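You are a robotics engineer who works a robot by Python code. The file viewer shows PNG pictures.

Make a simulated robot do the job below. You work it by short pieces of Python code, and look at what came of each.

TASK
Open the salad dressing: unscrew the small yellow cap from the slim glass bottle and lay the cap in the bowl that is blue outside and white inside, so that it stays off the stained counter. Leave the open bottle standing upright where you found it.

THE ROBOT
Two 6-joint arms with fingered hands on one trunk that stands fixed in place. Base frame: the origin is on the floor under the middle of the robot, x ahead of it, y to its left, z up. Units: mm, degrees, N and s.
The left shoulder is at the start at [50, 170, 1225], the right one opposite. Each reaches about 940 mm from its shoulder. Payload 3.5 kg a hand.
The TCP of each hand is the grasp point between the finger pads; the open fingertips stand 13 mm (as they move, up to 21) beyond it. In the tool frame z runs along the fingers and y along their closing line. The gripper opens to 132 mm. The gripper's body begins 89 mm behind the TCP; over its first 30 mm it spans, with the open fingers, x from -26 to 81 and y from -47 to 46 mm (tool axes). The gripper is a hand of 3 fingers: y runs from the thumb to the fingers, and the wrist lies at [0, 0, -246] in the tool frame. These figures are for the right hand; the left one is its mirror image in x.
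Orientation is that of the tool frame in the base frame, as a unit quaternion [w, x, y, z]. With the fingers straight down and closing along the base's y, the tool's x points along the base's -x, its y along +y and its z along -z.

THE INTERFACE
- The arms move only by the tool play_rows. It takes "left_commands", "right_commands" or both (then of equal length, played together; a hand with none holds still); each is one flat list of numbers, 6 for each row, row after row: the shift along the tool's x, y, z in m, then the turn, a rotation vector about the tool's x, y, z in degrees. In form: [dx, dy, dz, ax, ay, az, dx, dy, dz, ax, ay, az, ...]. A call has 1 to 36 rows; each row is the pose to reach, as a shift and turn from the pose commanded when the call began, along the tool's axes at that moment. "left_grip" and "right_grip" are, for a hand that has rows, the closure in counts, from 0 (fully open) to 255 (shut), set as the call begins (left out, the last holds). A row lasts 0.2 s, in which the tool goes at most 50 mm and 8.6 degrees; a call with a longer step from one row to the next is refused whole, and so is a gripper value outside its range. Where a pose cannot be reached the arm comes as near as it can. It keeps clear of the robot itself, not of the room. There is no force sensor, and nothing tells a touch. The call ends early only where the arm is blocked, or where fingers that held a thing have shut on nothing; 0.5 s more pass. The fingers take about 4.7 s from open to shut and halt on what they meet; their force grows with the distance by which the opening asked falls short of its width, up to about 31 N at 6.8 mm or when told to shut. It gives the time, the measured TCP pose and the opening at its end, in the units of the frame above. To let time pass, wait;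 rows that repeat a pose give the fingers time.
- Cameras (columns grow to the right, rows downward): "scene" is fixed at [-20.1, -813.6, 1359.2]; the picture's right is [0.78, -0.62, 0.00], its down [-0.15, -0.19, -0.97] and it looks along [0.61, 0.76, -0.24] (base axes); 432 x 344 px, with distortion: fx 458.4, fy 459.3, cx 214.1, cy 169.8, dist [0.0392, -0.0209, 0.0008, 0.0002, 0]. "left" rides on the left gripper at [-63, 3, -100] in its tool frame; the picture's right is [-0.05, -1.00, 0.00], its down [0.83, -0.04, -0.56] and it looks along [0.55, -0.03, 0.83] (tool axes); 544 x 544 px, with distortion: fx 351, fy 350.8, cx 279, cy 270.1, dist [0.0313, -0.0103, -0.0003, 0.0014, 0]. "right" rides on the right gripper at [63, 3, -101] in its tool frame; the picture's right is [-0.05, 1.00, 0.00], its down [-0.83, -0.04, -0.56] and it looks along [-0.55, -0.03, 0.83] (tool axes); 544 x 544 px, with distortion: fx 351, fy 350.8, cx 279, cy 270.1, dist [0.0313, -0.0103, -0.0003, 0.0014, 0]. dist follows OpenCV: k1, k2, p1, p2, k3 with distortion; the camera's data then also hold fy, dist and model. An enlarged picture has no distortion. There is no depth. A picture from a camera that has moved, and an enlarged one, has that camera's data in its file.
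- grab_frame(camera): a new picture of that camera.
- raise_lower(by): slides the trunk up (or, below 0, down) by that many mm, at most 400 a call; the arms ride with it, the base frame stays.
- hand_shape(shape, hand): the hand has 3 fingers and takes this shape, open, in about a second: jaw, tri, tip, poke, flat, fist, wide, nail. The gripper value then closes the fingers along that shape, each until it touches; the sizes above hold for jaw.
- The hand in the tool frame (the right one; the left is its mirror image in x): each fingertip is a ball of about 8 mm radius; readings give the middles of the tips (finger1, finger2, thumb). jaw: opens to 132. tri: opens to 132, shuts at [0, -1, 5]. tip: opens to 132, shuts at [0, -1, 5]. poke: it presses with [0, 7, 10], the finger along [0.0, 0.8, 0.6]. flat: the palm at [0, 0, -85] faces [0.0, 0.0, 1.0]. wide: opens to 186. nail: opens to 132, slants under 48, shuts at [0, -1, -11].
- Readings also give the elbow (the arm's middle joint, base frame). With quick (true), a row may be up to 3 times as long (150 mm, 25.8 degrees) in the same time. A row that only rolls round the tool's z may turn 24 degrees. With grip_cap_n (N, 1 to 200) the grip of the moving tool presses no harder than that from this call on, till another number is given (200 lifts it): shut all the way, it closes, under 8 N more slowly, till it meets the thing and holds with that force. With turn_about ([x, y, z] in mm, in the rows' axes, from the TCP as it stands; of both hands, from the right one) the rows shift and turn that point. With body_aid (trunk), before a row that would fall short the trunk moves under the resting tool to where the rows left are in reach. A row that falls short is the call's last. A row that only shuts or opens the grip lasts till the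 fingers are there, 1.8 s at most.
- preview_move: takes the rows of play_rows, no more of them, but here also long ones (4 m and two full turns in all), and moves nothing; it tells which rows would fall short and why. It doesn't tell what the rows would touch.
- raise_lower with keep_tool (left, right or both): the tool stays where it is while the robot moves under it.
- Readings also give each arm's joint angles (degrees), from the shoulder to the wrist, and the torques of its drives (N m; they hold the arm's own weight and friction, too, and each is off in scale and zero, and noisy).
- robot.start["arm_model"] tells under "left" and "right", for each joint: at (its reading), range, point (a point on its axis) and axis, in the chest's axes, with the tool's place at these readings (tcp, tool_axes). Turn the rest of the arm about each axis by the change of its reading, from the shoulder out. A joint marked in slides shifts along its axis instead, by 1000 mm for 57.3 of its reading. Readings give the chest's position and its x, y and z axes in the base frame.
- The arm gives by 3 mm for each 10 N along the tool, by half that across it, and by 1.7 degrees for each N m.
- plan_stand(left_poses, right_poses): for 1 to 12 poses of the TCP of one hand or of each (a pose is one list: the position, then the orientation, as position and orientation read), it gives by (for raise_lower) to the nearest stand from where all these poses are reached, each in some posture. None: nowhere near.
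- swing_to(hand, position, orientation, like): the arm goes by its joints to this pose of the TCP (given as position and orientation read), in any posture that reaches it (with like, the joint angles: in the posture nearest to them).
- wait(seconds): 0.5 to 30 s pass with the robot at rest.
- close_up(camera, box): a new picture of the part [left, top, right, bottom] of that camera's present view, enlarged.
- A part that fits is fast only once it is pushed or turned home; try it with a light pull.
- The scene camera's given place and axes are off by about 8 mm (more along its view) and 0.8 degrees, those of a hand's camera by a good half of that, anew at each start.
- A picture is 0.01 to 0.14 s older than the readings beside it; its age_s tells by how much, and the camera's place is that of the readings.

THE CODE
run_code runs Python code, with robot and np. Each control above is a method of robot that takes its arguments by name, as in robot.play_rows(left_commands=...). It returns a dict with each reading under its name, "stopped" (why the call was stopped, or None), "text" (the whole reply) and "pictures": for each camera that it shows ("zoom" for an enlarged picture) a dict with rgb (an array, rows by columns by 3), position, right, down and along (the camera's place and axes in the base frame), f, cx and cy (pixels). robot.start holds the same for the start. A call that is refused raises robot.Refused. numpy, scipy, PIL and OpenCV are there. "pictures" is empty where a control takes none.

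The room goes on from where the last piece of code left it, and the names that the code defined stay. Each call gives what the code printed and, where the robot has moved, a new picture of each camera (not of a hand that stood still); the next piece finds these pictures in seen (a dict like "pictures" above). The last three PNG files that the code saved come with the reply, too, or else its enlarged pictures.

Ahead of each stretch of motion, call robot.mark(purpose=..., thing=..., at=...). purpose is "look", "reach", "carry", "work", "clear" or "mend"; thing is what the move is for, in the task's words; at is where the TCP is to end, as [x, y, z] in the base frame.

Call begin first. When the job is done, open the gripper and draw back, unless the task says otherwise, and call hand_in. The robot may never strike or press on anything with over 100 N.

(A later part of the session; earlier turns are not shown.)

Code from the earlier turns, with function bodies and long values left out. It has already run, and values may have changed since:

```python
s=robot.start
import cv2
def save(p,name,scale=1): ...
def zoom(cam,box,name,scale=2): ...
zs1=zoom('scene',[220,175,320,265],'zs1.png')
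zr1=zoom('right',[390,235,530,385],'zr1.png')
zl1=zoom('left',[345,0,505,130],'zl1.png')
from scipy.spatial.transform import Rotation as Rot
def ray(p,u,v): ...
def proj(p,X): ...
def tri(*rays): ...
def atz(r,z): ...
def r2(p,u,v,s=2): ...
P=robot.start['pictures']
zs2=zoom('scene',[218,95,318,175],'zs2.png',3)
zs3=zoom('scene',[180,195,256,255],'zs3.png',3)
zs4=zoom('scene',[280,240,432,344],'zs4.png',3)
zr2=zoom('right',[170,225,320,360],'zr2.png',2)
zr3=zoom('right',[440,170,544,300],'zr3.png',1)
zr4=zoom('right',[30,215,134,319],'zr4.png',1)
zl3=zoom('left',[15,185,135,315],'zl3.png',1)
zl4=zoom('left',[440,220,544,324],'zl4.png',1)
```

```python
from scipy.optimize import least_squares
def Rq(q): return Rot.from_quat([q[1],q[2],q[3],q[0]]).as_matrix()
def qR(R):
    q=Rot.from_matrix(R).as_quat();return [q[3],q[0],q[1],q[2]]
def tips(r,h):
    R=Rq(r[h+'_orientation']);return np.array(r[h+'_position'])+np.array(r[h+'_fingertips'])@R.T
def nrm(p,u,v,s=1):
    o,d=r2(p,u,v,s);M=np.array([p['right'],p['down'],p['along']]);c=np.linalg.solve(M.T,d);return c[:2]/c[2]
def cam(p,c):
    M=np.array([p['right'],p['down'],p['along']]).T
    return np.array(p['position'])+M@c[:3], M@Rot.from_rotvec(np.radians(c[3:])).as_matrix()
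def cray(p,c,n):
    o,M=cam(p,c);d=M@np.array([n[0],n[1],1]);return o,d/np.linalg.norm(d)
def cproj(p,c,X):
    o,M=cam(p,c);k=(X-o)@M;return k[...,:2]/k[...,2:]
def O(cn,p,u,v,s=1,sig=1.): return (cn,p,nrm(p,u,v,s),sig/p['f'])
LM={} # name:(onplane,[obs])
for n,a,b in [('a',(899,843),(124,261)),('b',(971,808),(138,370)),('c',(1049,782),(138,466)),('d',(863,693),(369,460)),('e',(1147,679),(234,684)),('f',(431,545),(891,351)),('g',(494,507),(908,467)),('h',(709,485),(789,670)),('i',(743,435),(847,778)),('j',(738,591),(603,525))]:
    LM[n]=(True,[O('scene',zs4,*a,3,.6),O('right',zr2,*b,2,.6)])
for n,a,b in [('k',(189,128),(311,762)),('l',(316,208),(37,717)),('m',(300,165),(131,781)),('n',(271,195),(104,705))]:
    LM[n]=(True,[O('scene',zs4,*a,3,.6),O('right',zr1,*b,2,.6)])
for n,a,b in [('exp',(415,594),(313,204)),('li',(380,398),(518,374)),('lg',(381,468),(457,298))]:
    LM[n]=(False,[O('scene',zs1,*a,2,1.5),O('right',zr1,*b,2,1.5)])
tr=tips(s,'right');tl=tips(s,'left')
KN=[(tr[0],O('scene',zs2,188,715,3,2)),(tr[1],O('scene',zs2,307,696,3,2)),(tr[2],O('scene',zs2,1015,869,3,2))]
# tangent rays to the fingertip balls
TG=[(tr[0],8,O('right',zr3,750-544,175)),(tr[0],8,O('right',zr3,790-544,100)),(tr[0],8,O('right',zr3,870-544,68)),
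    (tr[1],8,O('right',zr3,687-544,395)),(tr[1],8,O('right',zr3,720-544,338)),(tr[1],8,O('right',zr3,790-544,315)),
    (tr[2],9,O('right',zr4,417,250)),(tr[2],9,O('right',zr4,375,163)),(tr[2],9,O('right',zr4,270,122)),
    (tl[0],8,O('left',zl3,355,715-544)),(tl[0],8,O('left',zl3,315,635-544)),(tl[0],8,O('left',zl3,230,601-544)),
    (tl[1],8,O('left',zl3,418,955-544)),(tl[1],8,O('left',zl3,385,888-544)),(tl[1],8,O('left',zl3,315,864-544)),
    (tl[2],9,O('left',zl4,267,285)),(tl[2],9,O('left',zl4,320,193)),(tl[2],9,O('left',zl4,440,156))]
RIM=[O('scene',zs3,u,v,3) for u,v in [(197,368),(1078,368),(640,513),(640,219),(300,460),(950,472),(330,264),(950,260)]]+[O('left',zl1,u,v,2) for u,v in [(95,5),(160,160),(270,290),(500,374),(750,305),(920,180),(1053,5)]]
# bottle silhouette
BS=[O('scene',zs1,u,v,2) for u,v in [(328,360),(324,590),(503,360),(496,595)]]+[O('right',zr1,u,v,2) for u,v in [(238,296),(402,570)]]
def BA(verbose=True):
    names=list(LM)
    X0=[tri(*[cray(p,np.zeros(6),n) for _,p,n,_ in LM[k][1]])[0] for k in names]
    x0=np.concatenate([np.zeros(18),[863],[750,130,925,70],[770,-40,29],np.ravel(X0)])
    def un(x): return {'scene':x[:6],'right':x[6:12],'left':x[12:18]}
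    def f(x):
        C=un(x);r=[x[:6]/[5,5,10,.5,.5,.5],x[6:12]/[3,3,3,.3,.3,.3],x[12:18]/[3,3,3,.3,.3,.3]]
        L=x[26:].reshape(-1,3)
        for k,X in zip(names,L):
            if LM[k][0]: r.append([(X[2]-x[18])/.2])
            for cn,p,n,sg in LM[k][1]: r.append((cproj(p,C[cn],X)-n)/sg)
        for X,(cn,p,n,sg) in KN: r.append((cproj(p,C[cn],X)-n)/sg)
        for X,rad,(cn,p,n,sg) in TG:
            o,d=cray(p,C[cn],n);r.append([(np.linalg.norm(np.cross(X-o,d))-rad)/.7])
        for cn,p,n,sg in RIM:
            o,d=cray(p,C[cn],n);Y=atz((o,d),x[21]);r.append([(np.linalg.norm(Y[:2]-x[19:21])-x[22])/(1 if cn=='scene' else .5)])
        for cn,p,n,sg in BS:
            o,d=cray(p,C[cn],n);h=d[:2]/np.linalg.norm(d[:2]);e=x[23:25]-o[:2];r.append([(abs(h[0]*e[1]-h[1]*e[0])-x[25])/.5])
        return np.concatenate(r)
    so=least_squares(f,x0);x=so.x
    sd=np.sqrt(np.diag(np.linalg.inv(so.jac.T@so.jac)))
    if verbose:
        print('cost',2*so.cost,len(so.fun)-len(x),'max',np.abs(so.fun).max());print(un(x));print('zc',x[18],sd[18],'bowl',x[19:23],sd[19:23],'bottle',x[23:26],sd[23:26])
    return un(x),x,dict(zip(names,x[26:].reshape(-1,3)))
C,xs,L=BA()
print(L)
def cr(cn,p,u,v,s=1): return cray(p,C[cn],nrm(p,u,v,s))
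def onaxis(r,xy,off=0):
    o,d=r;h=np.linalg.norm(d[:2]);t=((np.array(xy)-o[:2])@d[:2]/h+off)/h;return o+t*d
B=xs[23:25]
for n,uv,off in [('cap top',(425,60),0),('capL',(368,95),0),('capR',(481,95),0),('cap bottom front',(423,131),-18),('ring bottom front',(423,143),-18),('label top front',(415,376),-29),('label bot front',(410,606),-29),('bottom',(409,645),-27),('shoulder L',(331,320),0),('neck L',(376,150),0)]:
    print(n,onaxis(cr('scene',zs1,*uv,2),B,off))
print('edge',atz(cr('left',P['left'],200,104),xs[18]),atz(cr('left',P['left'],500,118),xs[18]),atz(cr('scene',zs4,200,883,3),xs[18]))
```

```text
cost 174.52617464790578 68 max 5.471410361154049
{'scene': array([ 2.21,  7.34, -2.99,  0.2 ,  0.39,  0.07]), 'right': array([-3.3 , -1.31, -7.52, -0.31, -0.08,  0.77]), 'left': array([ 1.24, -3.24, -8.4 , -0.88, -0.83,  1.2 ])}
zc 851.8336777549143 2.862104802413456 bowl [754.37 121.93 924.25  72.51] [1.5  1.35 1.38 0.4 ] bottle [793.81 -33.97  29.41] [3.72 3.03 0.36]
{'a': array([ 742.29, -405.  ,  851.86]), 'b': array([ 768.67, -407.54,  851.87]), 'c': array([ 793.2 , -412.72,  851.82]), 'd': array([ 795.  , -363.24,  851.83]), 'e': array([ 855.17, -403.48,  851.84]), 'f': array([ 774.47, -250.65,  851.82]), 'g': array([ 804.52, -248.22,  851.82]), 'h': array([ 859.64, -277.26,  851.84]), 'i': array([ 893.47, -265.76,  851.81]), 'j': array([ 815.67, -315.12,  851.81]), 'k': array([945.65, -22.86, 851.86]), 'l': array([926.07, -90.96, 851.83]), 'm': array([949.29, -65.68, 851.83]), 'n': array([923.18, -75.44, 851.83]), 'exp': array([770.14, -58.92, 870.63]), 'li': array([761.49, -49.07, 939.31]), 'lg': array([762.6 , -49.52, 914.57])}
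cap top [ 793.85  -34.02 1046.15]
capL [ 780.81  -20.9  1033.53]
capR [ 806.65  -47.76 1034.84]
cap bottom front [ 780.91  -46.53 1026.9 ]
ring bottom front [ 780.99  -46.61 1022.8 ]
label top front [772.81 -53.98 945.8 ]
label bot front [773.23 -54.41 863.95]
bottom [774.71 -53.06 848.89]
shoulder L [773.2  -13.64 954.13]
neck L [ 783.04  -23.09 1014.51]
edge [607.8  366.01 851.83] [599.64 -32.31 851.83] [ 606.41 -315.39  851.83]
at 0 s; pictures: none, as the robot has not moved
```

```python
def BA(verbose=True):
    names=list(LM)
    X0=[tri(*[cray(p,np.zeros(6),n) for _,p,n,_ in LM[k][1]])[0] for k in names]
    x0=np.concatenate([np.zeros(18),[863],[750,130,925,70],[770,-40,29],[8.5,9.5],np.ravel(X0)])
    def un(x): return {'scene':x[:6],'right':x[6:12],'left':x[12:18]}
    def f(x):
        C=un(x);r=[x[:6]/[5,5,10,.5,.5,.5],x[6:12]/[2.5,2.5,4,.3,.3,.3],x[12:18]/[2.5,2.5,4,.3,.3,.3]]
        L=x[28:].reshape(-1,3)
        for k,X in zip(names,L):
            if LM[k][0]: r.append([(X[2]-x[18])/.2])
            for cn,p,n,sg in LM[k][1]: r.append((cproj(p,C[cn],X)-n)/sg)
        for X,(cn,p,n,sg) in KN: r.append((cproj(p,C[cn],X)-n)/sg)
        for X,rad,(cn,p,n,sg) in TG:
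            o,d=cray(p,C[cn],n);r.append([(np.linalg.norm(np.cross(X-o,d))-x[26+(rad==9)])/1.0])
        for cn,p,n,sg in RIM:
            o,d=cray(p,C[cn],n);Y=atz((o,d),x[21]);r.append([(np.linalg.norm(Y[:2]-x[19:21])-x[22])/(1.5 if cn=='scene' else .7)])
        for cn,p,n,sg in BS:
            o,d=cray(p,C[cn],n);h=d[:2]/np.linalg.norm(d[:2]);e=x[23:25]-o[:2];r.append([(abs(h[0]*e[1]-h[1]*e[0])-x[25])/.5])
        return np.concatenate(r)
    so=least_squares(f,x0);x=so.x
    sd=np.sqrt(np.diag(np.linalg.inv(so.jac.T@so.jac)))
    if verbose:
        print('cost',2*so.cost,len(so.fun)-len(x),'max',np.abs(so.fun).max(),np.argmax(np.abs(so.fun)));print(un(x));print('zc',x[18],sd[18],'bowl',x[19:23],sd[19:23],'bottle',x[23:26],sd[23:26],x[26:28])
    return un(x),x,dict(zip(names,x[28:].reshape(-1,3))),so.fun
C,xs,L,fun=BA()
print(fun)
AM=s['arm_model']
def fk(h,q,chest=np.array([0,0,1224.])):
    m=AM[h];R=np.eye(3);t=np.zeros(3);pts=[]
    for i in range(7):
        a=np.array(m['axis'][i]);p=np.array(m['point'][i]);dq=q[i]-m['at'][i]
        if m['slides'][i]: t=t+R@a*dq*1000/57.3
        elif np.linalg.norm(a)>0:
            Ri=Rot.from_rotvec(a/np.linalg.norm(a)*np.radians(dq)).as_matrix();t=t+R@(p-Ri@p);R=R@Ri
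        pts.append(R@p+t+chest)
    return R@np.array(m['tcp'])+t+chest,R@np.array(m['tool_axes']).T,pts
def ik(h,p,R,q0,chest=np.array([0,0,1224.])):
    idx=[0,1,3,4,5,6]
    def f(x):
        q=np.zeros(7);q[idx]=x;a,b,_=fk(h,q,chest)
        return np.concatenate([a-p,300*Rot.from_matrix(b@R.T).as_rotvec()])
    so=least_squares(f,np.array(q0,float)[idx],method='lm');q=np.zeros(7);q[idx]=so.x;return q
def Rside(yaw,pitch):
    a,b=np.radians([yaw,pitch]);z=np.array([np.cos(a)*np.cos(b),np.sin(a)*np.cos(b),-np.sin(b)]);y=np.array([np.sin(a),-np.cos(a),0]);return np.array([np.cross(y,z),y,z]).T
def Rdown(yaw): return Rot.from_euler('z',yaw,degrees=True).as_matrix()@np.diag([-1.,1,-1])
for yaw in (20,35,45,60):
    for p in ([785,-38,925],[705,-15,935]):
        q=ik('right',np.array(p),Rside(yaw,0),[0,60,0,10,-60,50,100]);print(yaw,p,q,fk('right',q)[2][5])
for p in ([785,-38,1035],[705,-15,1045],[754,122,870]):
    print(p,ik('left',np.array(p),Rdown(0),s['left_joint angles']))
print(robot.plan_stand(left_poses=[[785,-38,1035,0,0,1,0]])['text'])
```

```text
cost 33.730548614111 66 max 2.470722968050018 12
{'scene': array([ 6.24,  5.41, -6.46,  0.05,  0.07,  0.13]), 'right': array([-3.02, -0.68, -7.31, -0.06, -0.03,  0.51]), 'left': array([-6.18, -5.36,  2.65, -0.03, -0.38, -0.1 ])}
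zc 849.7702033180781 3.061287504346381 bowl [760.31 134.94 917.38  73.02] [1.74 1.71 1.57 0.55] bottle [790.82 -33.48  29.46] [3.97 3.34 0.37] [7.92 9.1 ]
[ 1.25  1.08 -0.65  0.11  0.14  0.26 -1.21 -0.27 -1.83 -0.2  -0.09  1.71 -2.47 -2.15  0.66 -0.09 -1.26 -0.32  0.28  0.3   0.5   0.29 -0.06  0.27  0.7   0.19
  0.42 -0.33 -0.06  0.07 -0.22 -0.02 -0.08 -0.03 -0.29  0.12 -0.12  0.17 -0.08 -0.19 -0.06 -0.12  0.09 -0.01  0.16 -0.1   0.04 -0.09 -0.03 -0.11 -0.05 -0.06
  0.04 -0.04 -0.49  0.19 -0.19  0.27 -0.19 -0.29 -0.51 -0.24  0.03 -0.12 -0.16 -0.28 -0.14  0.02  0.11  0.56  0.36  0.25 -0.13 -0.06 -0.2  -0.2  -0.11  0.04
 -0.02 -0.37  0.1  -0.12  0.16 -0.03  0.02 -0.15 -0.02 -0.04 -0.16  0.03 -0.06  0.08  0.15 -0.03  0.05 -0.06  0.3  -0.06  0.1  -0.13 -0.48 -0.02 -0.22  0.33
  0.53  0.08  0.3  -0.26 -0.46  0.15  0.16  0.09  0.51  0.38  0.09  0.36 -0.22 -0.51  0.1   0.2   0.09 -0.22 -0.39 -0.37  0.72 -0.3  -0.26 -0.06  0.3   0.08
 -0.38  0.38  0.27 -0.32 -0.26  0.08 -0.29  0.53 -0.23  0.3  -0.3  -0.32  0.33  0.89 -0.9 ]
20 [785, -38, 925] [ -5.42  59.36   0.     9.63 -27.04  33.61 113.04] [ 553.55 -122.23  925.07]
20 [705, -15, 935] [ -9.48  56.01   0.     5.62 -18.37  35.38 105.15] [473.55 -99.23 935.08]
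35 [785, -38, 925] [  0.99  60.67   0.    10.99 -56.02  45.13 136.31] [ 583.24 -179.26  925.07]
35 [705, -15, 935] [ -1.74  57.44   0.     6.77 -50.64  45.18 130.67] [ 503.24 -156.26  935.07]
45 [785, -38, 925] [  4.3   61.95   0.    12.46 -67.98  54.85 144.92] [ 610.83 -212.15  925.07]
45 [705, -15, 935] [  2.28  58.96   0.     8.13 -64.54  54.45 140.69] [ 530.83 -189.15  935.07]
60 [785, -38, 925] [  7.57  64.1    0.    15.26 -79.78  69.92 152.31] [ 661.84 -251.3   925.07]
60 [705, -15, 935] [  6.25  61.57   0.    10.8  -78.17  69.25 149.42] [ 581.84 -228.3   935.07]
[785, -38, 1035] [-15.8   94.23   0.    19.84   0.01 -94.24 105.79]
[705, -15, 1045] [-15.77  95.58   0.    15.14   0.01 -95.59 105.76]
[754, 122, 870] [ -3.9   81.26   0.    16.86   0.   -81.27  93.89]
by: None
at 0 s; pictures: scene
```

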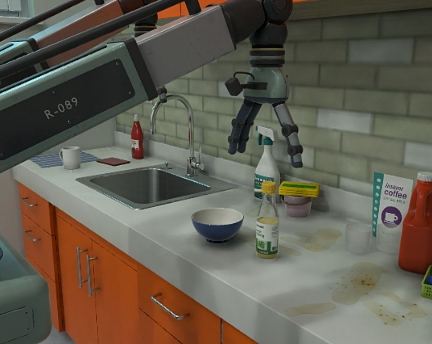

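```python
from scipy.spatial.transform import Slerp
CMD={h:(np.array(s[h+'_position'],float),Rq(s[h+'_orientation'])) for h in ('left','right')}
last=s
def rows(h,poses):
    p0,R0=CMD[h];out=[];prev=np.zeros(3)
    for p,R in poses:
        rv=Rot.from_matrix(R0.T@R).as_rotvec(degrees=True);n=np.linalg.norm(rv)
        if n>1e-6:
            c=[rv*(1+k*360/n) for k in (-1,0,1)];rv=min(c,key=lambda v:np.linalg.norm(v-prev))
        prev=rv
        out+=list(R0.T@(np.array(p)-p0)/1000)+list(rv)
    return [float(v) for v in out]
def steps(h,poses):
    ps=[CMD[h]]+list(poses)
    return max(np.linalg.norm(np.array(b[0])-a[0]) for a,b in zip(ps,ps[1:])),max(np.degrees(Rot.from_matrix(a[1].T@b[1]).magnitude()) for a,b in zip(ps,ps[1:]))
def ease(n,a=.2):
    t=np.arange(1,n+1)/n;v=1/(1-a)
    return np.where(t<a,v*t*t/(2*a),np.where(t>1-a,1-v*(1-t)**2/(2*a),v*(t-a/2)))
def line(h,p,R,n,a=.3,start=None):
    p0,R0=start or CMD[h];R=R0 if R is None else R;rv=Rot.from_matrix(R0.T@R).as_rotvec()
    return [(p0+(np.array(p)-p0)*t,R0@Rot.from_rotvec(rv*t).as_matrix()) for t in ease(n,a)]
def preview(left=None,right=None):
    kw={}
    for h,ps in (('left',left),('right',right)):
        if ps: kw[h+'_commands']=rows(h,ps);print(h,'steps',steps(h,ps))
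    print(robot.preview_move(**kw)['text'])
def play(left=None,right=None,**kw):
    global last
    for h,ps in (('left',left),('right',right)):
        if ps: kw[h+'_commands']=rows(h,ps)
    r=robot.play_rows(**kw);last=r
    for h,ps in (('left',left),('right',right)):
        if ps: CMD[h]=(np.array(ps[-1][0],float),ps[-1][1]) if not r['stopped'] else (np.array(r[h+'_position'],float),Rq(r[h+'_orientation']))
    print('stopped:',r['stopped']);print(r['text']);return r
B=np.array([790,-34.]);YAW=35
RG=Rside(YAW,0)
pre=np.array([*B,935])-RG[:,2]*105
q0=np.array(s['right_joint angles']);q1=ik('right',pre,RG,[0,60,0,8,124,-45,-44]);print(q1)
N=36
Rp=[]
for t in ease(N,.15):
    p,R,pts=fk('right',q0+(q1-q0)*t)
    R=Rot.from_matrix(R).as_matrix()
    Rp.append((p,R))
Rl=line('right',pre,RG,N,.15)
q=q0
for (p,R),(p2,R2) in list(zip(Rp,Rl))[2::3]:
    q=ik('right',p2,R2,q)
    print(p,R[:,2],'|',p2,R2[:,2],q)
print(steps('right',Rp),steps('right',Rl))
```

```text
[  8.23  57.64   0.     6.94 119.64 -52.01 -42.76]
[ 556.82 -244.87 1177.41] [ 0.01  0.05 -1.  ] | [ 552.83 -252.28 1182.28] [-0.01  0.05 -1.  ] [  10.6   111.53    0.      7.69    2.97 -112.89  -96.56]
[ 577.1  -206.79 1142.4 ] [ 0.04  0.21 -0.98] | [ 565.36 -239.18 1161.79] [-0.04  0.21 -0.98] [  12.82  108.24    0.      8.48   11.96 -112.88  -86.99]
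[ 596.59 -159.67 1108.09] [ 0.07  0.4  -0.91] | [ 580.59 -223.25 1136.86] [-0.04  0.39 -0.92] [  15.38  103.88    0.      9.07   22.93 -111.17  -75.98]
[ 612.46 -115.55 1083.02] [ 0.11  0.58 -0.81] | [ 595.83 -207.32 1111.94] [-0.01  0.55 -0.83] [  17.62   99.1     0.      9.28   33.57 -107.69  -66.  ]
[ 626.91  -78.23 1065.86] [ 0.16  0.73 -0.67] | [ 611.06 -191.39 1087.02] [ 0.06  0.69 -0.72] [  19.38   93.87    0.      9.15   43.73 -102.62  -57.33]
[ 641.6   -50.82 1053.85] [ 0.22  0.83 -0.51] | [ 626.29 -175.46 1062.1 ] [ 0.16  0.79 -0.59] [ 20.5   88.21   0.     8.77  53.5  -96.15 -50.13]
[ 657.28  -35.38 1043.27] [ 0.32  0.88 -0.34] | [ 641.53 -159.53 1037.18] [ 0.28  0.85 -0.45] [ 20.79  82.15   0.     8.22  63.25 -88.5  -44.51]
[ 673.5   -32.74 1029.98] [ 0.43  0.88 -0.2 ] | [ 656.76 -143.61 1012.26] [ 0.42  0.85 -0.31] [ 20.01  75.83   0.     7.63  73.57 -79.93 -40.58]
[ 688.62  -42.44 1010.08] [ 0.56  0.82 -0.08] | [ 672.   -127.68  987.34] [ 0.56  0.81 -0.19] [ 17.92  69.44   0.     7.12  85.31 -70.77 -38.6 ]
[699.93 -62.79 980.55] [ 0.69  0.72 -0.01] | [ 687.23 -111.75  962.41] [ 0.69  0.72 -0.08] [ 14.25  63.37   0.     6.84  99.58 -61.49 -38.95]
[704.03 -85.62 947.83] [0.79 0.61 0.  ] | [699.76 -98.65 941.92] [ 0.79  0.61 -0.02] [  9.94  58.95   0.     6.87 114.07 -54.27 -41.41]
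[703.99 -94.23 935.  ] [0.82 0.57 0.  ] | [703.99 -94.23 935.  ] [0.82 0.57 0.  ] [  8.23  57.64   0.     6.94 119.64 -52.01 -42.76]
(np.float64(21.722375342939994), np.float64(6.355755905314603)) (np.float64(11.090010099537531), np.float64(5.079961651416771))
at 0 s; pictures: none, as the robot has not moved
```

```python
def lyaw(p1,y0,y1,n,a=.15):
    p0,R0=CMD['left'];E=Rot.from_matrix(Rdown(y0).T@R0).as_rotvec()
    return [(p0+(np.array(p1)-p0)*t,Rdown(y0+(y1-y0)*t)@Rot.from_rotvec(E*(1-t)).as_matrix()) for t in ease(n,a)]
N=26
Rl=line('right',pre,RG,N,.15)
Ll=lyaw([685,50,1160],0,-180,N)
preview(left=Ll,right=Rl)
```

```text
left steps (np.float64(10.853528584652308), np.float64(8.149996320982163))
right steps (np.float64(15.355398599359779), np.float64(7.033793055807833))
every row is in reach
left fingertips at the last pose, as now bent (base frame): [[672.0, -24.0, 1156.0], [696.0, -24.0, 1156.0], [684.0, 125.0, 1157.0]]
right fingertips at the last pose, as now bent (base frame): [[751.0, -153.0, 948.0], [751.0, -153.0, 924.0], [665.0, -31.0, 936.0]]
at 0 s; pictures: scene
```

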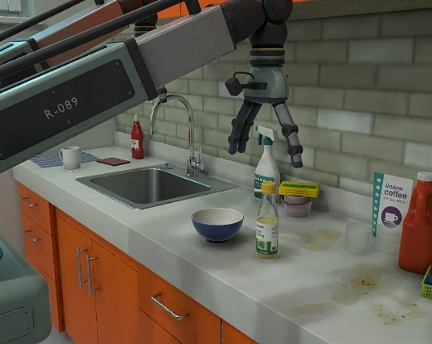

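```python
robot.mark(purpose='reach',thing='slim glass bottle of salad dressing',at=[790,-34,925])
r1=play(left=Ll,right=Rl,right_grip=45)
```

```text
stopped: None
clock: 6.3
left_position: [682.9, 51.5, 1159.5]
left_orientation: [-0.002, 1.0, 0.001, -0.002]
left_finger_gap: 131.9
left_shape: jaw
left_fingertips: [[-12.0, 74.5, 5.8], [11.6, 74.1, 5.0], [-0.5, -75.3, 4.3]]
left_joint angles: [-10.7, 105.7, 0.0, 14.4, -0.2, -106.0, -79.2]
left_joint torques: [0.06, 11.78, 0.47, 9.36, 0.1, 0.03, 0.06]
left_elbow: [589.6, 68.1, 1379.7]
right_position: [704.7, -94.4, 936.4]
right_orientation: [-0.215, 0.674, 0.213, 0.674]
right_finger_gap: 107.3
right_shape: jaw
right_fingertips: [[12.4, 62.1, 4.5], [-11.5, 61.8, 5.4], [-0.1, -63.6, 4.2]]
right_joint angles: [8.4, 57.8, 0.0, 6.9, 119.4, -52.2, -42.4]
right_joint torques: [-0.66, 11.97, 0.88, -13.26, 0.57, -0.78, 0.07]
right_elbow: [420.4, -225.4, 989.2]
left joints allow a turn about the tool's z of: [90.0, -250.0]
right joints allow a turn about the tool's z of: [210.0, -130.0]
trunk travel left (down, up): [-710.0, 0.0]
chest position: [-0.3, 0.4, 1224.5]
chest axes: [[1.0, 0.0, -0.0003], [0.0, 1.0, 0.0002], [0.0003, -0.0002, 1.0]]
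at 6 s; pictures: scene, right, left
```

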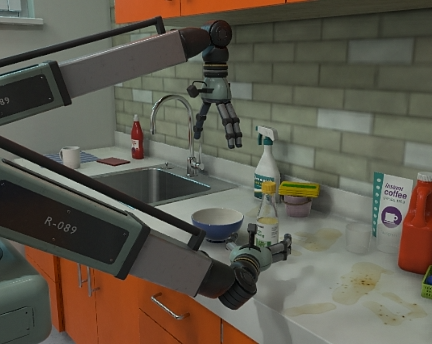

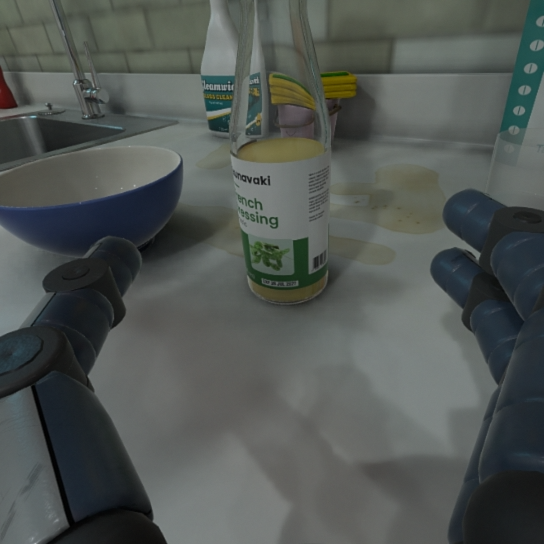

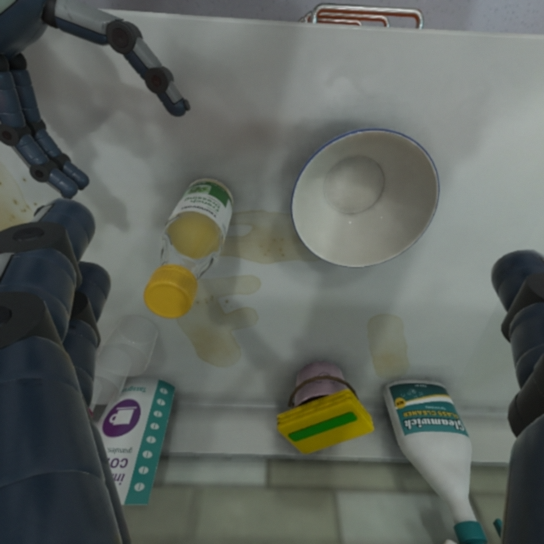

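```python
S1=dict(seen)
zr5=zoom('right',[215,115,425,315],'zr5.png')
zl5=zoom('left',[125,165,285,325],'zl5.png')
zl6=zoom('left',[280,115,450,285],'zl6.png')
```

```text
zr5.png (544, 544, 3) 913.7 166.5 414.2
zl5.png (544, 544, 3) 1195.1 522.9 356.9
zl6.png (544, 544, 3) 1128.7 -2.1 496.1
at 6 s; pictures: zr5.png, zl5.png, zl6.png
```

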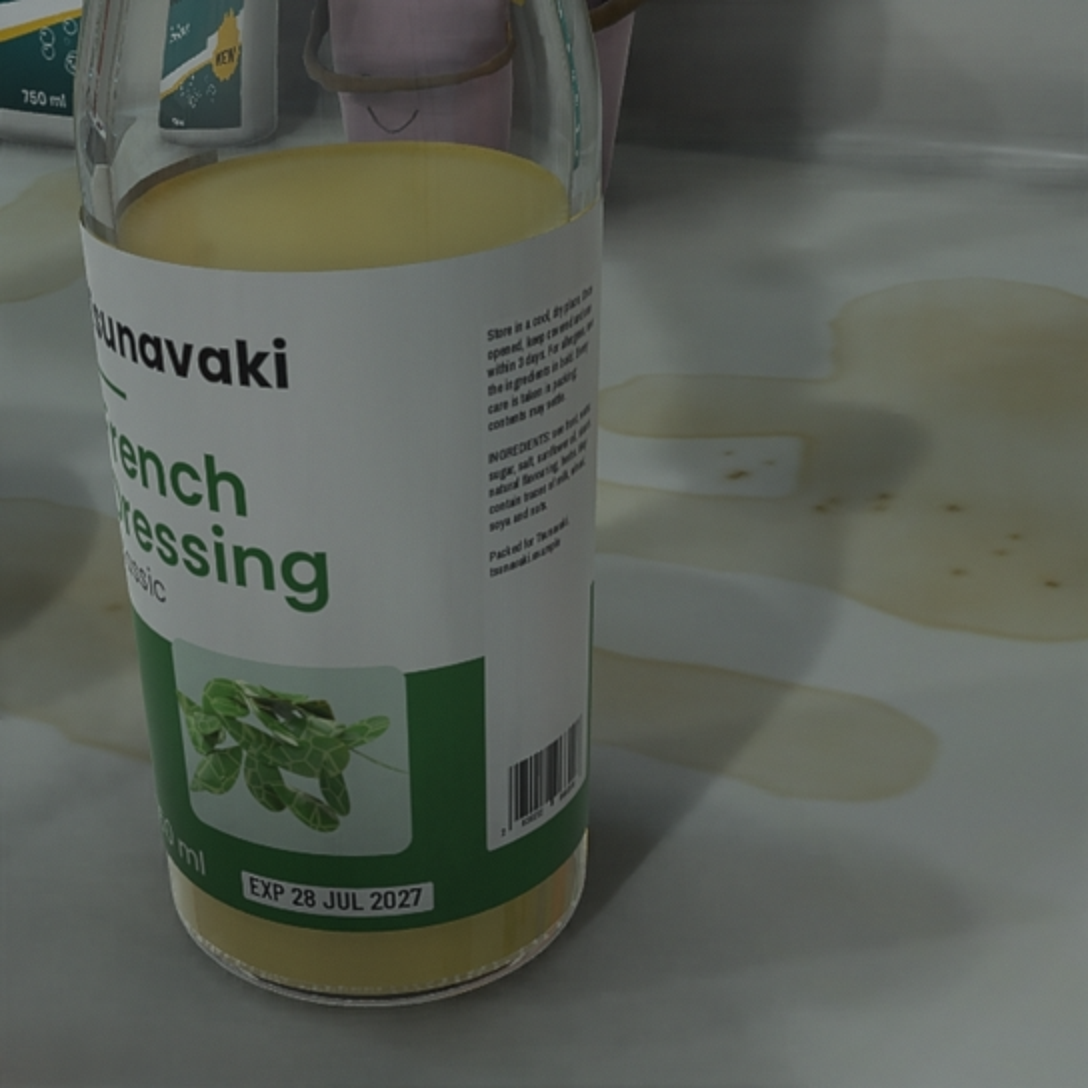

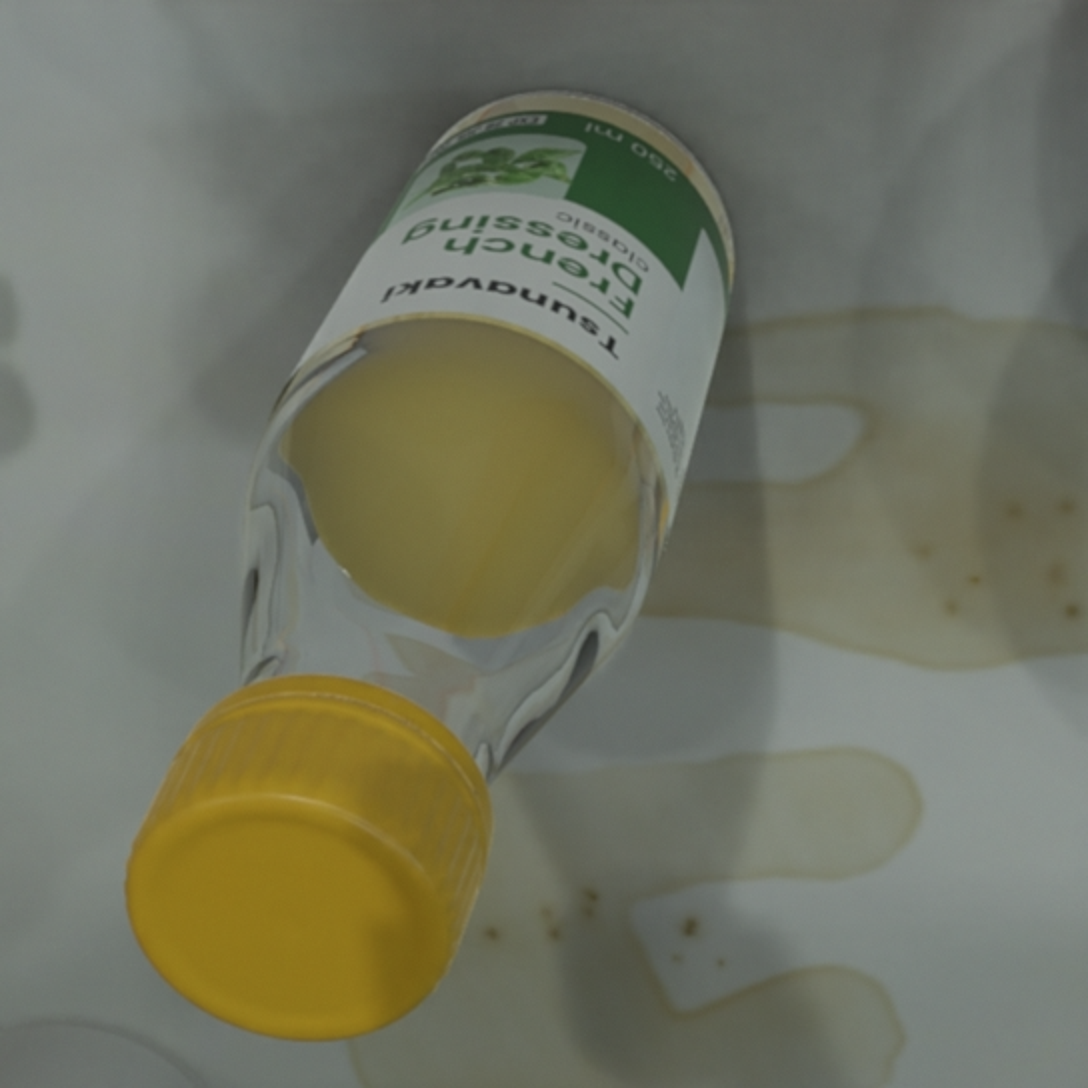

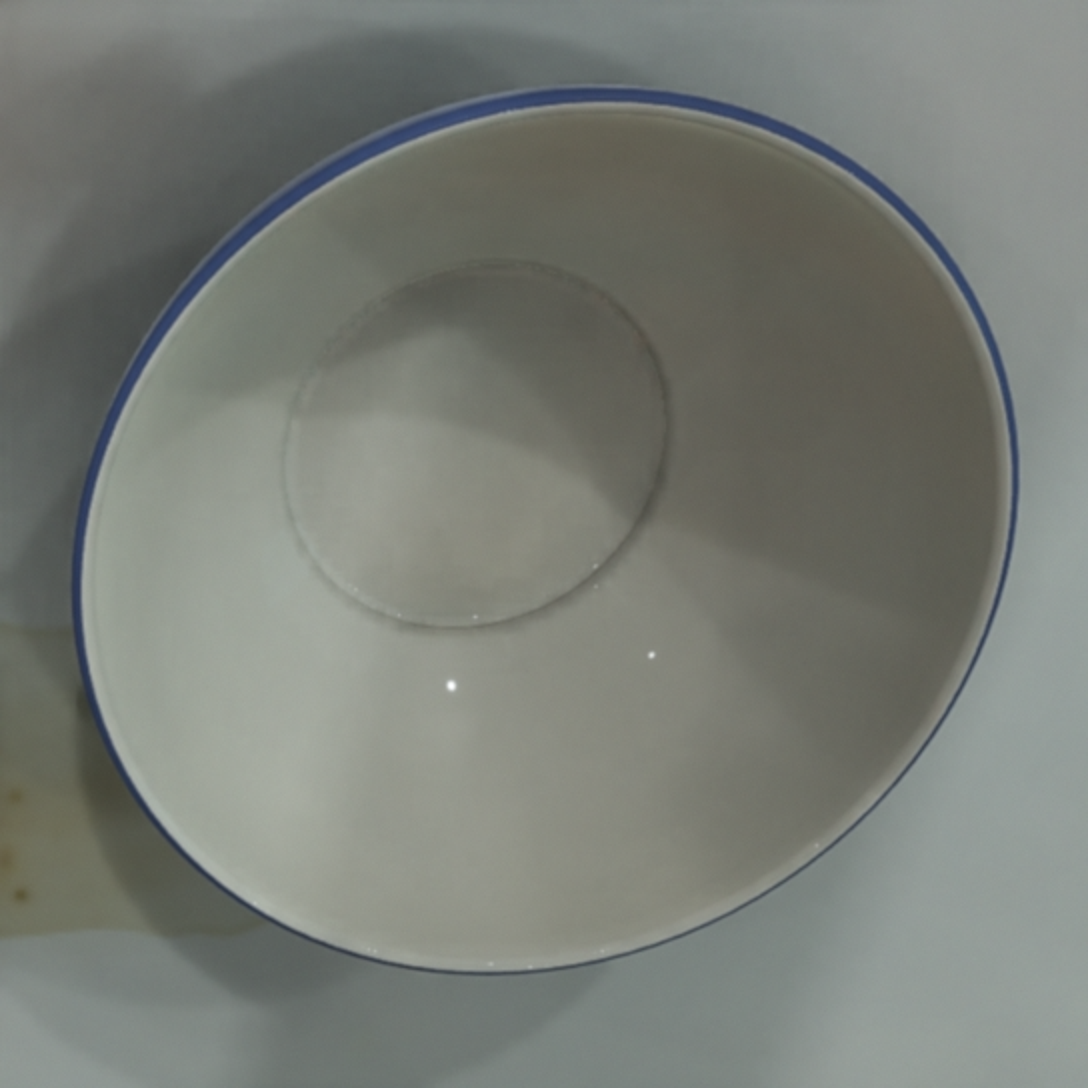

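```python
zl7=zoom('left',[45,70,205,215],'zl7.png')
zs5=zoom('scene',[180,100,260,160],'zs5.png',3)
zs6=zoom('scene',[215,205,305,275],'zs6.png',3)
```

```text
zl7.png (544, 544, 3) 1206.2 796.4 706.2
zs5.png (343, 432, 3) 2477.5 184.0 386.2
zs6.png (343, 432, 3) 2204.9 -4.4 -164.7
at 6 s; pictures: zl7.png, zs5.png, zs6.png
```

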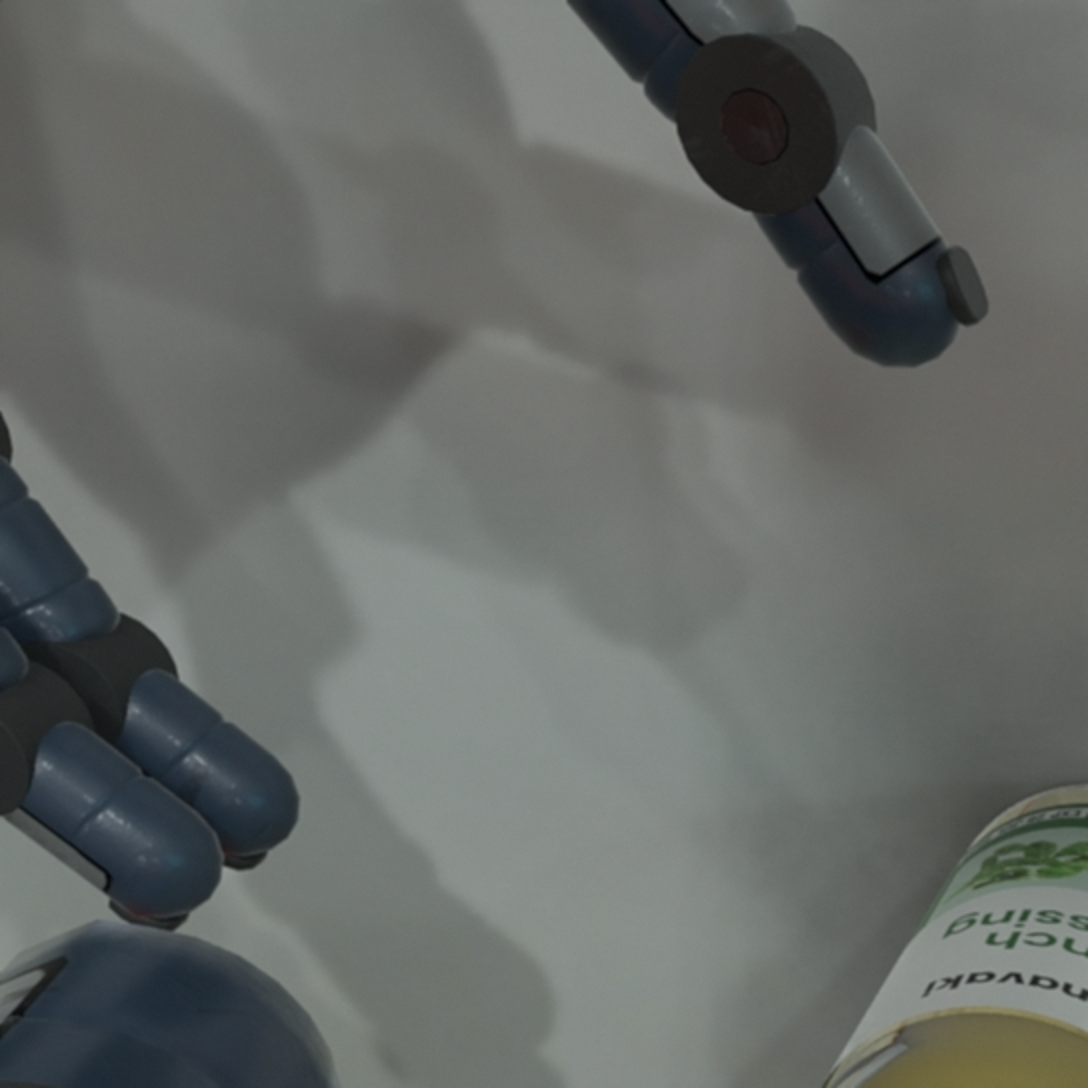

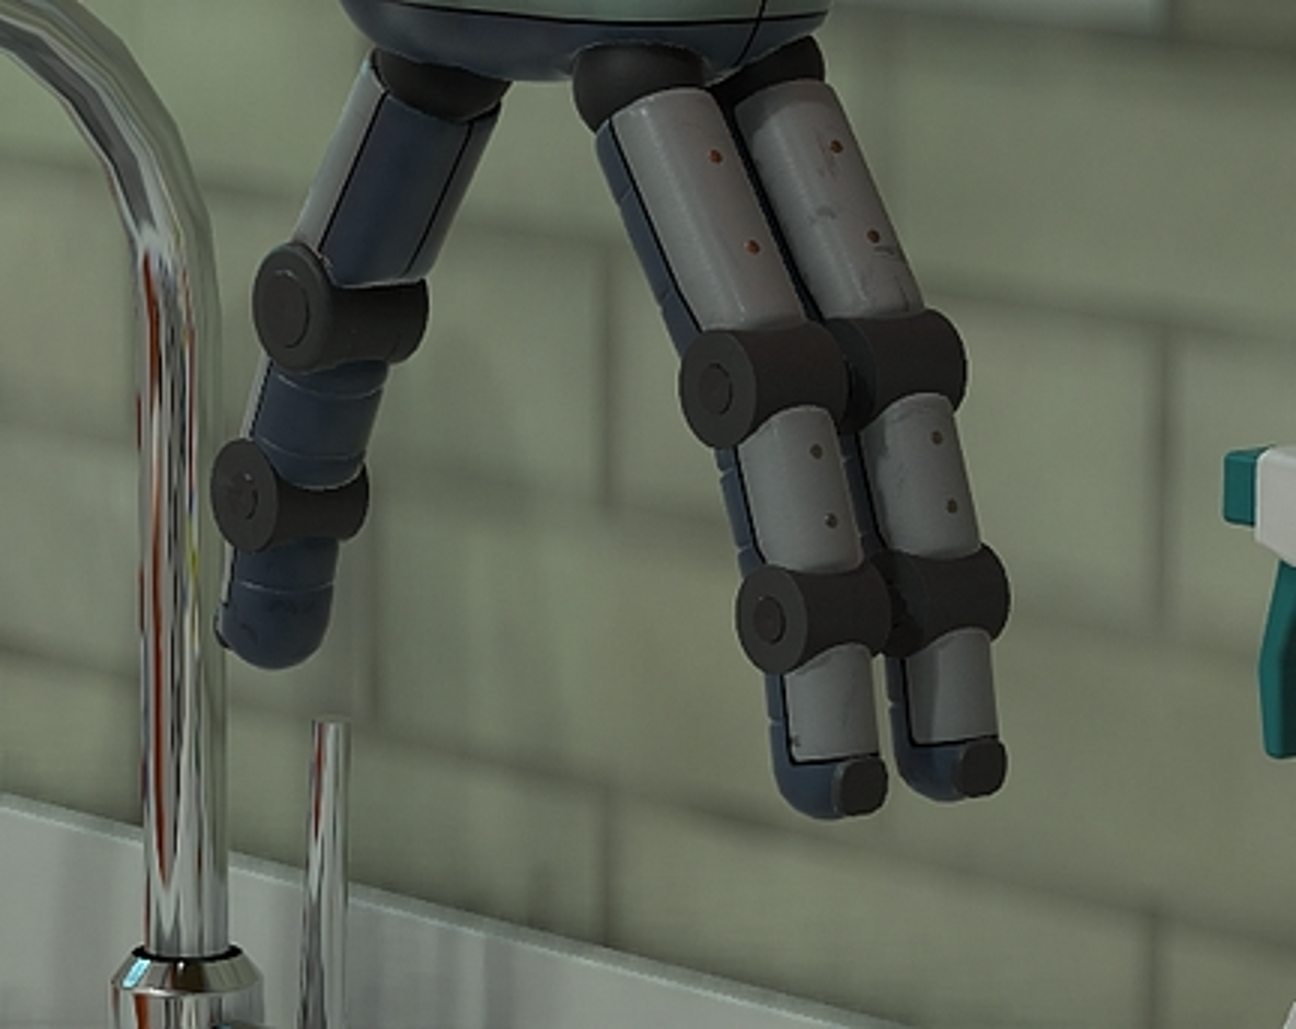

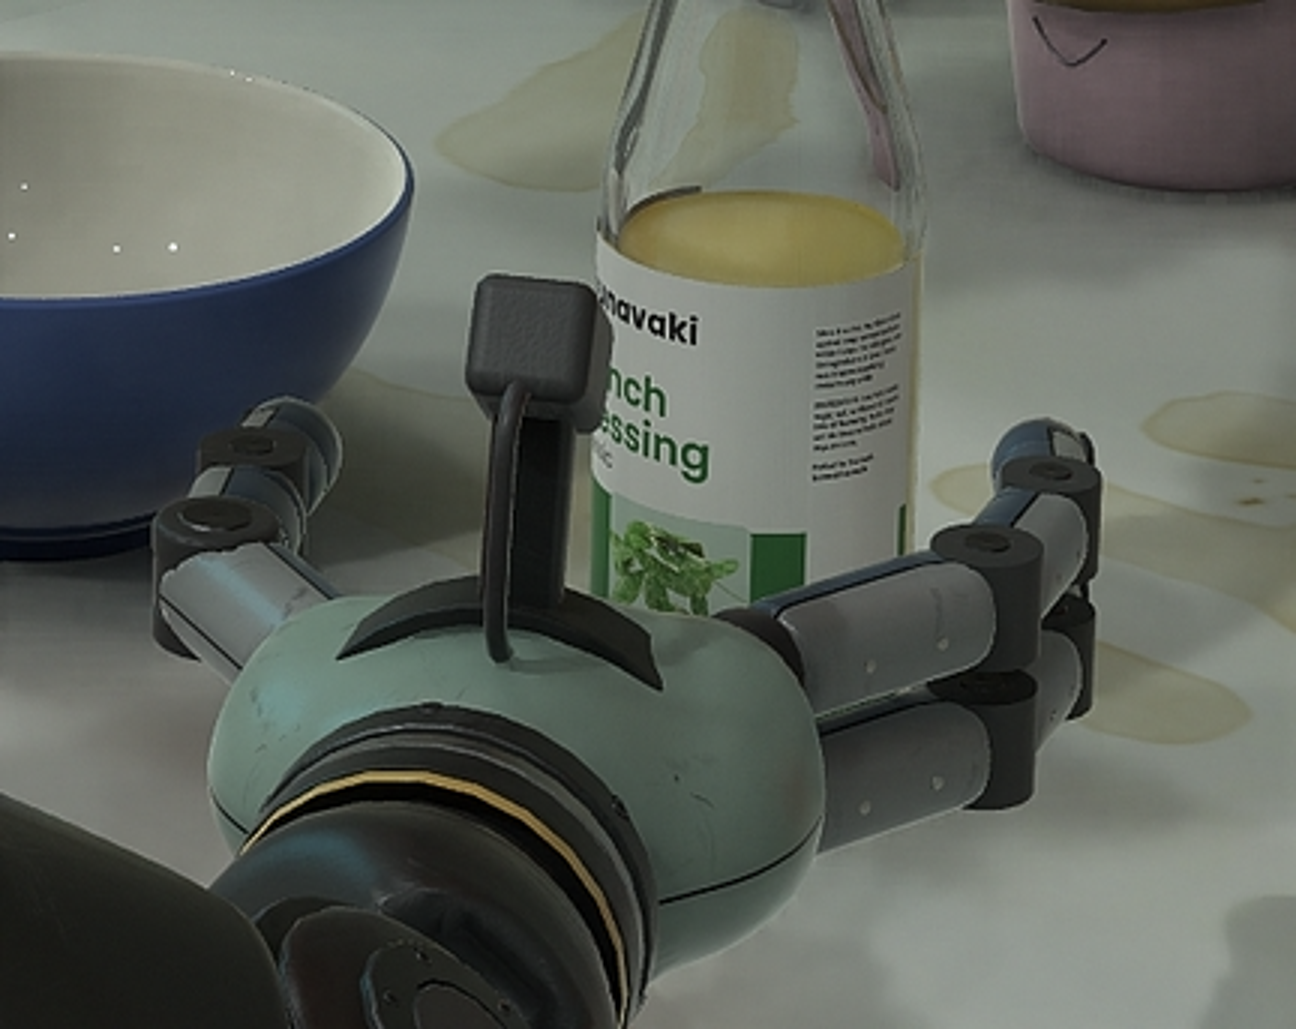

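```python
tr=tips(r1,'right');tl=tips(r1,'left')
KN+=[(tr[2],O('left',zl7,889,299,2,4)),(tr[0],O('left',zl7,157,858,2,4)),(tr[1],O('left',zl7,241,802,2,4)),
     (tl[2],O('scene',zs5,276,614,3,2.5)),(tl[0],O('scene',zs5,826,764,3,2.5)),(tl[1],O('scene',zs5,946,747,3,2.5)),
     (tr[2],O('scene',zs6,290,450,3,2.5)),(tr[0],O('scene',zs6,1040,466,3,2.5))]
for n,a in [('k',(737,474)),('l',(1052,584)),('m',(954,508)),('n',(960,572)),('exp',(433,896)),('li',(281,365)),('lg',(308,584))]: LM[n][1].append(O('right',zr5,*a,2,2))
for n,a in [('k',(690,927)),('m',(491,934)),('li',(388,296)),('lg',(421,229))]: LM[n][1].append(O('left',zl5,*a,2,2))
RIM+=[O('left',zl6,u,v,2) for u,v in [(600,101),(300,199),(82,590),(200,867),(500,971),(850,825),(1012,470),(860,180)]]
BS+=[O('right',zr5,u,v,2) for u,v in [(79,220),(166,845),(603,210),(589,820)]]+[O('left',zl5,u,v,2) for u,v in [(300,362),(415,178),(729,300),(672,520)]]
C,xs,L,fun=BA()
B=xs[23:25].copy();ZC=xs[18]
for n,uv,off in [('cap top',(425,62),0),('capL',(368,95),0),('capR',(481,95),0),('cap bottom front',(423,131),-18),('ring bottom front',(423,143),-18),('label top front',(415,376),-29),('label bot front',(410,606),-29),('bottom',(409,645),-27),('shoulder L',(331,320),0),('neck L',(376,150),0)]:
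    print(n,onaxis(cr('scene',zs1,*uv,2),B,off))
print('cap top',tri(cr('scene',zs1,425,62,2),cr('left',zl5,287,922,2)))
print('bowl floor',onaxis(cr('left',zl6,476,445,2),xs[19:21]))
def fitc(pts):
    so=least_squares(lambda c:np.linalg.norm(pts[:,:2]-c[:2],axis=1)-c[2],[*pts.mean(0)[:2],20]);return so.x,np.abs(so.fun).max()
for zz in (855,860,865,870): print(zz,fitc(np.array([atz(cr('left',zl6,u,v,2),zz) for u,v in [(286,470),(500,262),(667,420),(450,628),(340,332),(610,300),(595,570),(340,585)]])),fitc(np.array([atz(cr('left',zl1,u,v,2),zz) for u,v in [(300,2),(360,60),(450,82),(540,55),(605,2)]])))
print('bottle in right tool',Rq(r1['right_orientation']).T@(np.array([*B,936])-r1['right_position']))
```

```text
cost 56.540181955862785 120 max 2.6009296642090733 12
{'scene': array([ 8.88,  7.81, -2.89,  0.2 , -0.1 , -0.07]), 'right': array([-3.86, -0.34, -7.31, -0.22,  0.28,  0.44]), 'left': array([-6.5 , -5.2 ,  3.49, -0.13, -0.23,  0.02])}
zc 851.45730087687 0.8286737752991983 bowl [758.8  134.49 919.39  72.93] [0.37 0.35 0.64 0.26] bottle [788.78 -34.3   29.03] [0.53 0.33 0.15] [7.8  8.81]
cap top [ 788.86  -34.38 1046.32]
capL [ 775.74  -21.42 1034.42]
capR [ 801.71  -47.95 1035.75]
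cap bottom front [ 776.01  -47.   1027.85]
ring bottom front [ 776.09  -47.08 1023.77]
label top front [768.01 -54.55 947.11]
label bot front [768.45 -55.   865.62]
bottom [769.92 -53.64 850.61]
shoulder L [768.13 -14.28 955.35]
neck L [ 777.99  -23.59 1015.49]
cap top (array([ 788.5 ,  -34.53, 1046.27]), [0.19895193375796597, 0.19895193375810716])
bowl floor [758.18 135.4  857.61]
855 (array([760.51, 136.07,  34.54]), np.float64(0.3262478423096695)) (array([758.72, 132.85,  34.04]), np.float64(0.12903751045635659))
860 (array([758.73, 134.87,  34.1 ]), np.float64(0.3221543026108762)) (array([757.99, 134.26,  33.7 ]), np.float64(0.12772781469818284))
865 (array([756.94, 133.67,  33.67]), np.float64(0.31806076272524564)) (array([757.25, 135.67,  33.35]), np.float64(0.12641811826241423))
870 (array([755.16, 132.48,  33.24]), np.float64(0.31396722299876956)) (array([756.52, 137.08,  33.01]), np.float64(0.12510842234026143))
bottle in right tool [ -0.49  -0.59 103.34]
at 6 s; pictures: none, as the robot has not moved
```

```python
BOWL=xs[19:21].copy()
G=np.array([*B,927.])+RG[:,2]*2.5
robot.mark(purpose='reach',thing='slim glass bottle of salad dressing',at=[float(v) for v in G])
play(right=line('right',G,RG,9),right_grip=95)
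r2_=play(right=[CMD['right']],right_grip=255)
```

```text
stopped: None
clock: 8.6
left_position: [683.0, 51.6, 1159.5]
left_orientation: [-0.002, 1.0, 0.001, -0.002]
left_finger_gap: 131.9
left_shape: jaw
left_fingertips: [[-12.0, 74.5, 5.8], [11.6, 74.1, 5.0], [-0.5, -75.3, 4.3]]
left_joint angles: [-10.7, 105.7, 0.0, 14.4, -0.2, -106.0, -79.2]
left_joint torques: [-0.04, 12.02, 0.35, 9.36, 0.13, 0.09, 0.02]
left_elbow: [589.6, 68.1, 1379.7]
right_position: [791.9, -33.8, 927.9]
right_orientation: [-0.214, 0.674, 0.214, 0.674]
right_finger_gap: 81.1
right_shape: jaw
right_fingertips: [[11.9, 48.9, 5.7], [-12.2, 48.9, 6.2], [-0.1, -49.4, 3.3]]
right_joint angles: [0.5, 61.3, 0.0, 11.2, 124.0, -44.6, -43.2]
right_joint torques: [-1.12, 14.01, 0.89, -11.85, 0.66, -0.78, -0.01]
right_elbow: [502.9, -171.6, 975.5]
right joints allow a turn about the tool's z of: [210.0, -130.0]
trunk travel left (down, up): [-710.0, 0.0]
chest position: [-0.2, 0.5, 1224.5]
chest axes: [[1.0, 0.0, -0.0004], [0.0, 1.0, 0.0001], [0.0004, -0.0001, 1.0]]
stopped: None
clock: 10.7
left_position: [683.0, 51.6, 1159.5]
left_orientation: [-0.002, 1.0, 0.001, -0.002]
left_finger_gap: 131.9
left_shape: jaw
left_fingertips: [[-12.0, 74.5, 5.8], [11.6, 74.1, 5.0], [-0.5, -75.3, 4.3]]
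left_joint angles: [-10.7, 105.7, 0.0, 14.4, -0.2, -106.0, -79.2]
left_joint torques: [0.04, 11.87, 0.56, 9.53, 0.1, 0.05, 0.06]
left_elbow: [589.6, 68.1, 1379.7]
right_position: [792.1, -33.3, 928.3]
right_orientation: [-0.215, 0.674, 0.212, 0.675]
right_finger_gap: 49.0
right_shape: jaw
right_fingertips: [[11.9, 28.3, 4.2], [-12.4, 29.4, 5.3], [0.3, -36.5, 2.4]]
right_joint angles: [0.4, 61.3, 0.0, 11.2, 124.0, -44.5, -43.2]
right_joint torques: [-0.85, 12.23, 0.71, -11.9, 0.36, -0.76, 0.0]
right_elbow: [500.1, -171.3, 980.6]
right joints allow a turn about the tool's z of: [210.0, -130.0]
trunk travel left (down, up): [-710.0, 0.0]
chest position: [-0.2, 0.5, 1224.5]
chest axes: [[1.0, 0.0, -0.0004], [0.0, 1.0, 0.0001], [0.0004, -0.0001, 1.0]]
at 11 s; pictures: scene, right
```

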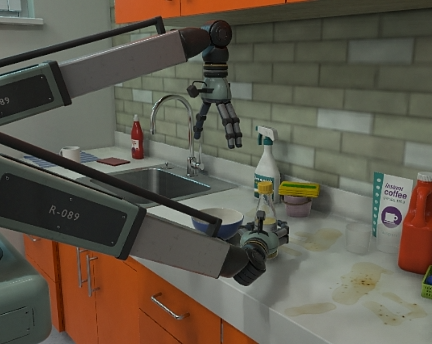

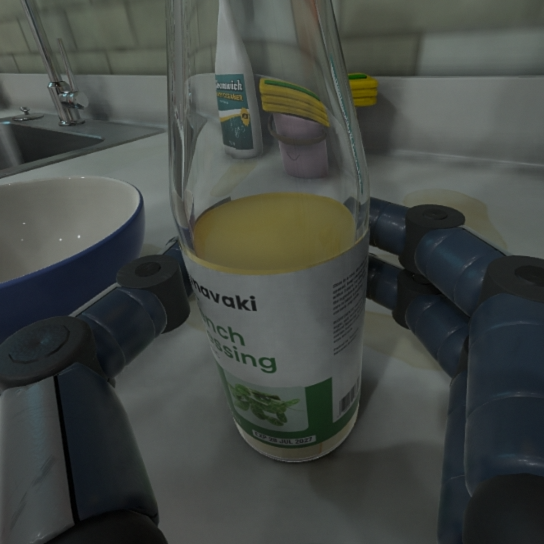

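```python
S2=dict(seen)
zs7=zoom('scene',[220,175,320,265],'zs7.png')
zl8=zoom('left',[105,135,295,325],'zl8.png')
save(S2['right'],'r2.png',2)
```

```text
zs7.png (343, 432, 3) 1754.1 2.6 -19.8
zl8.png (544, 544, 3) 1007.9 497.4 386.2
at 11 s; pictures: zs7.png, zl8.png, r2.png
```

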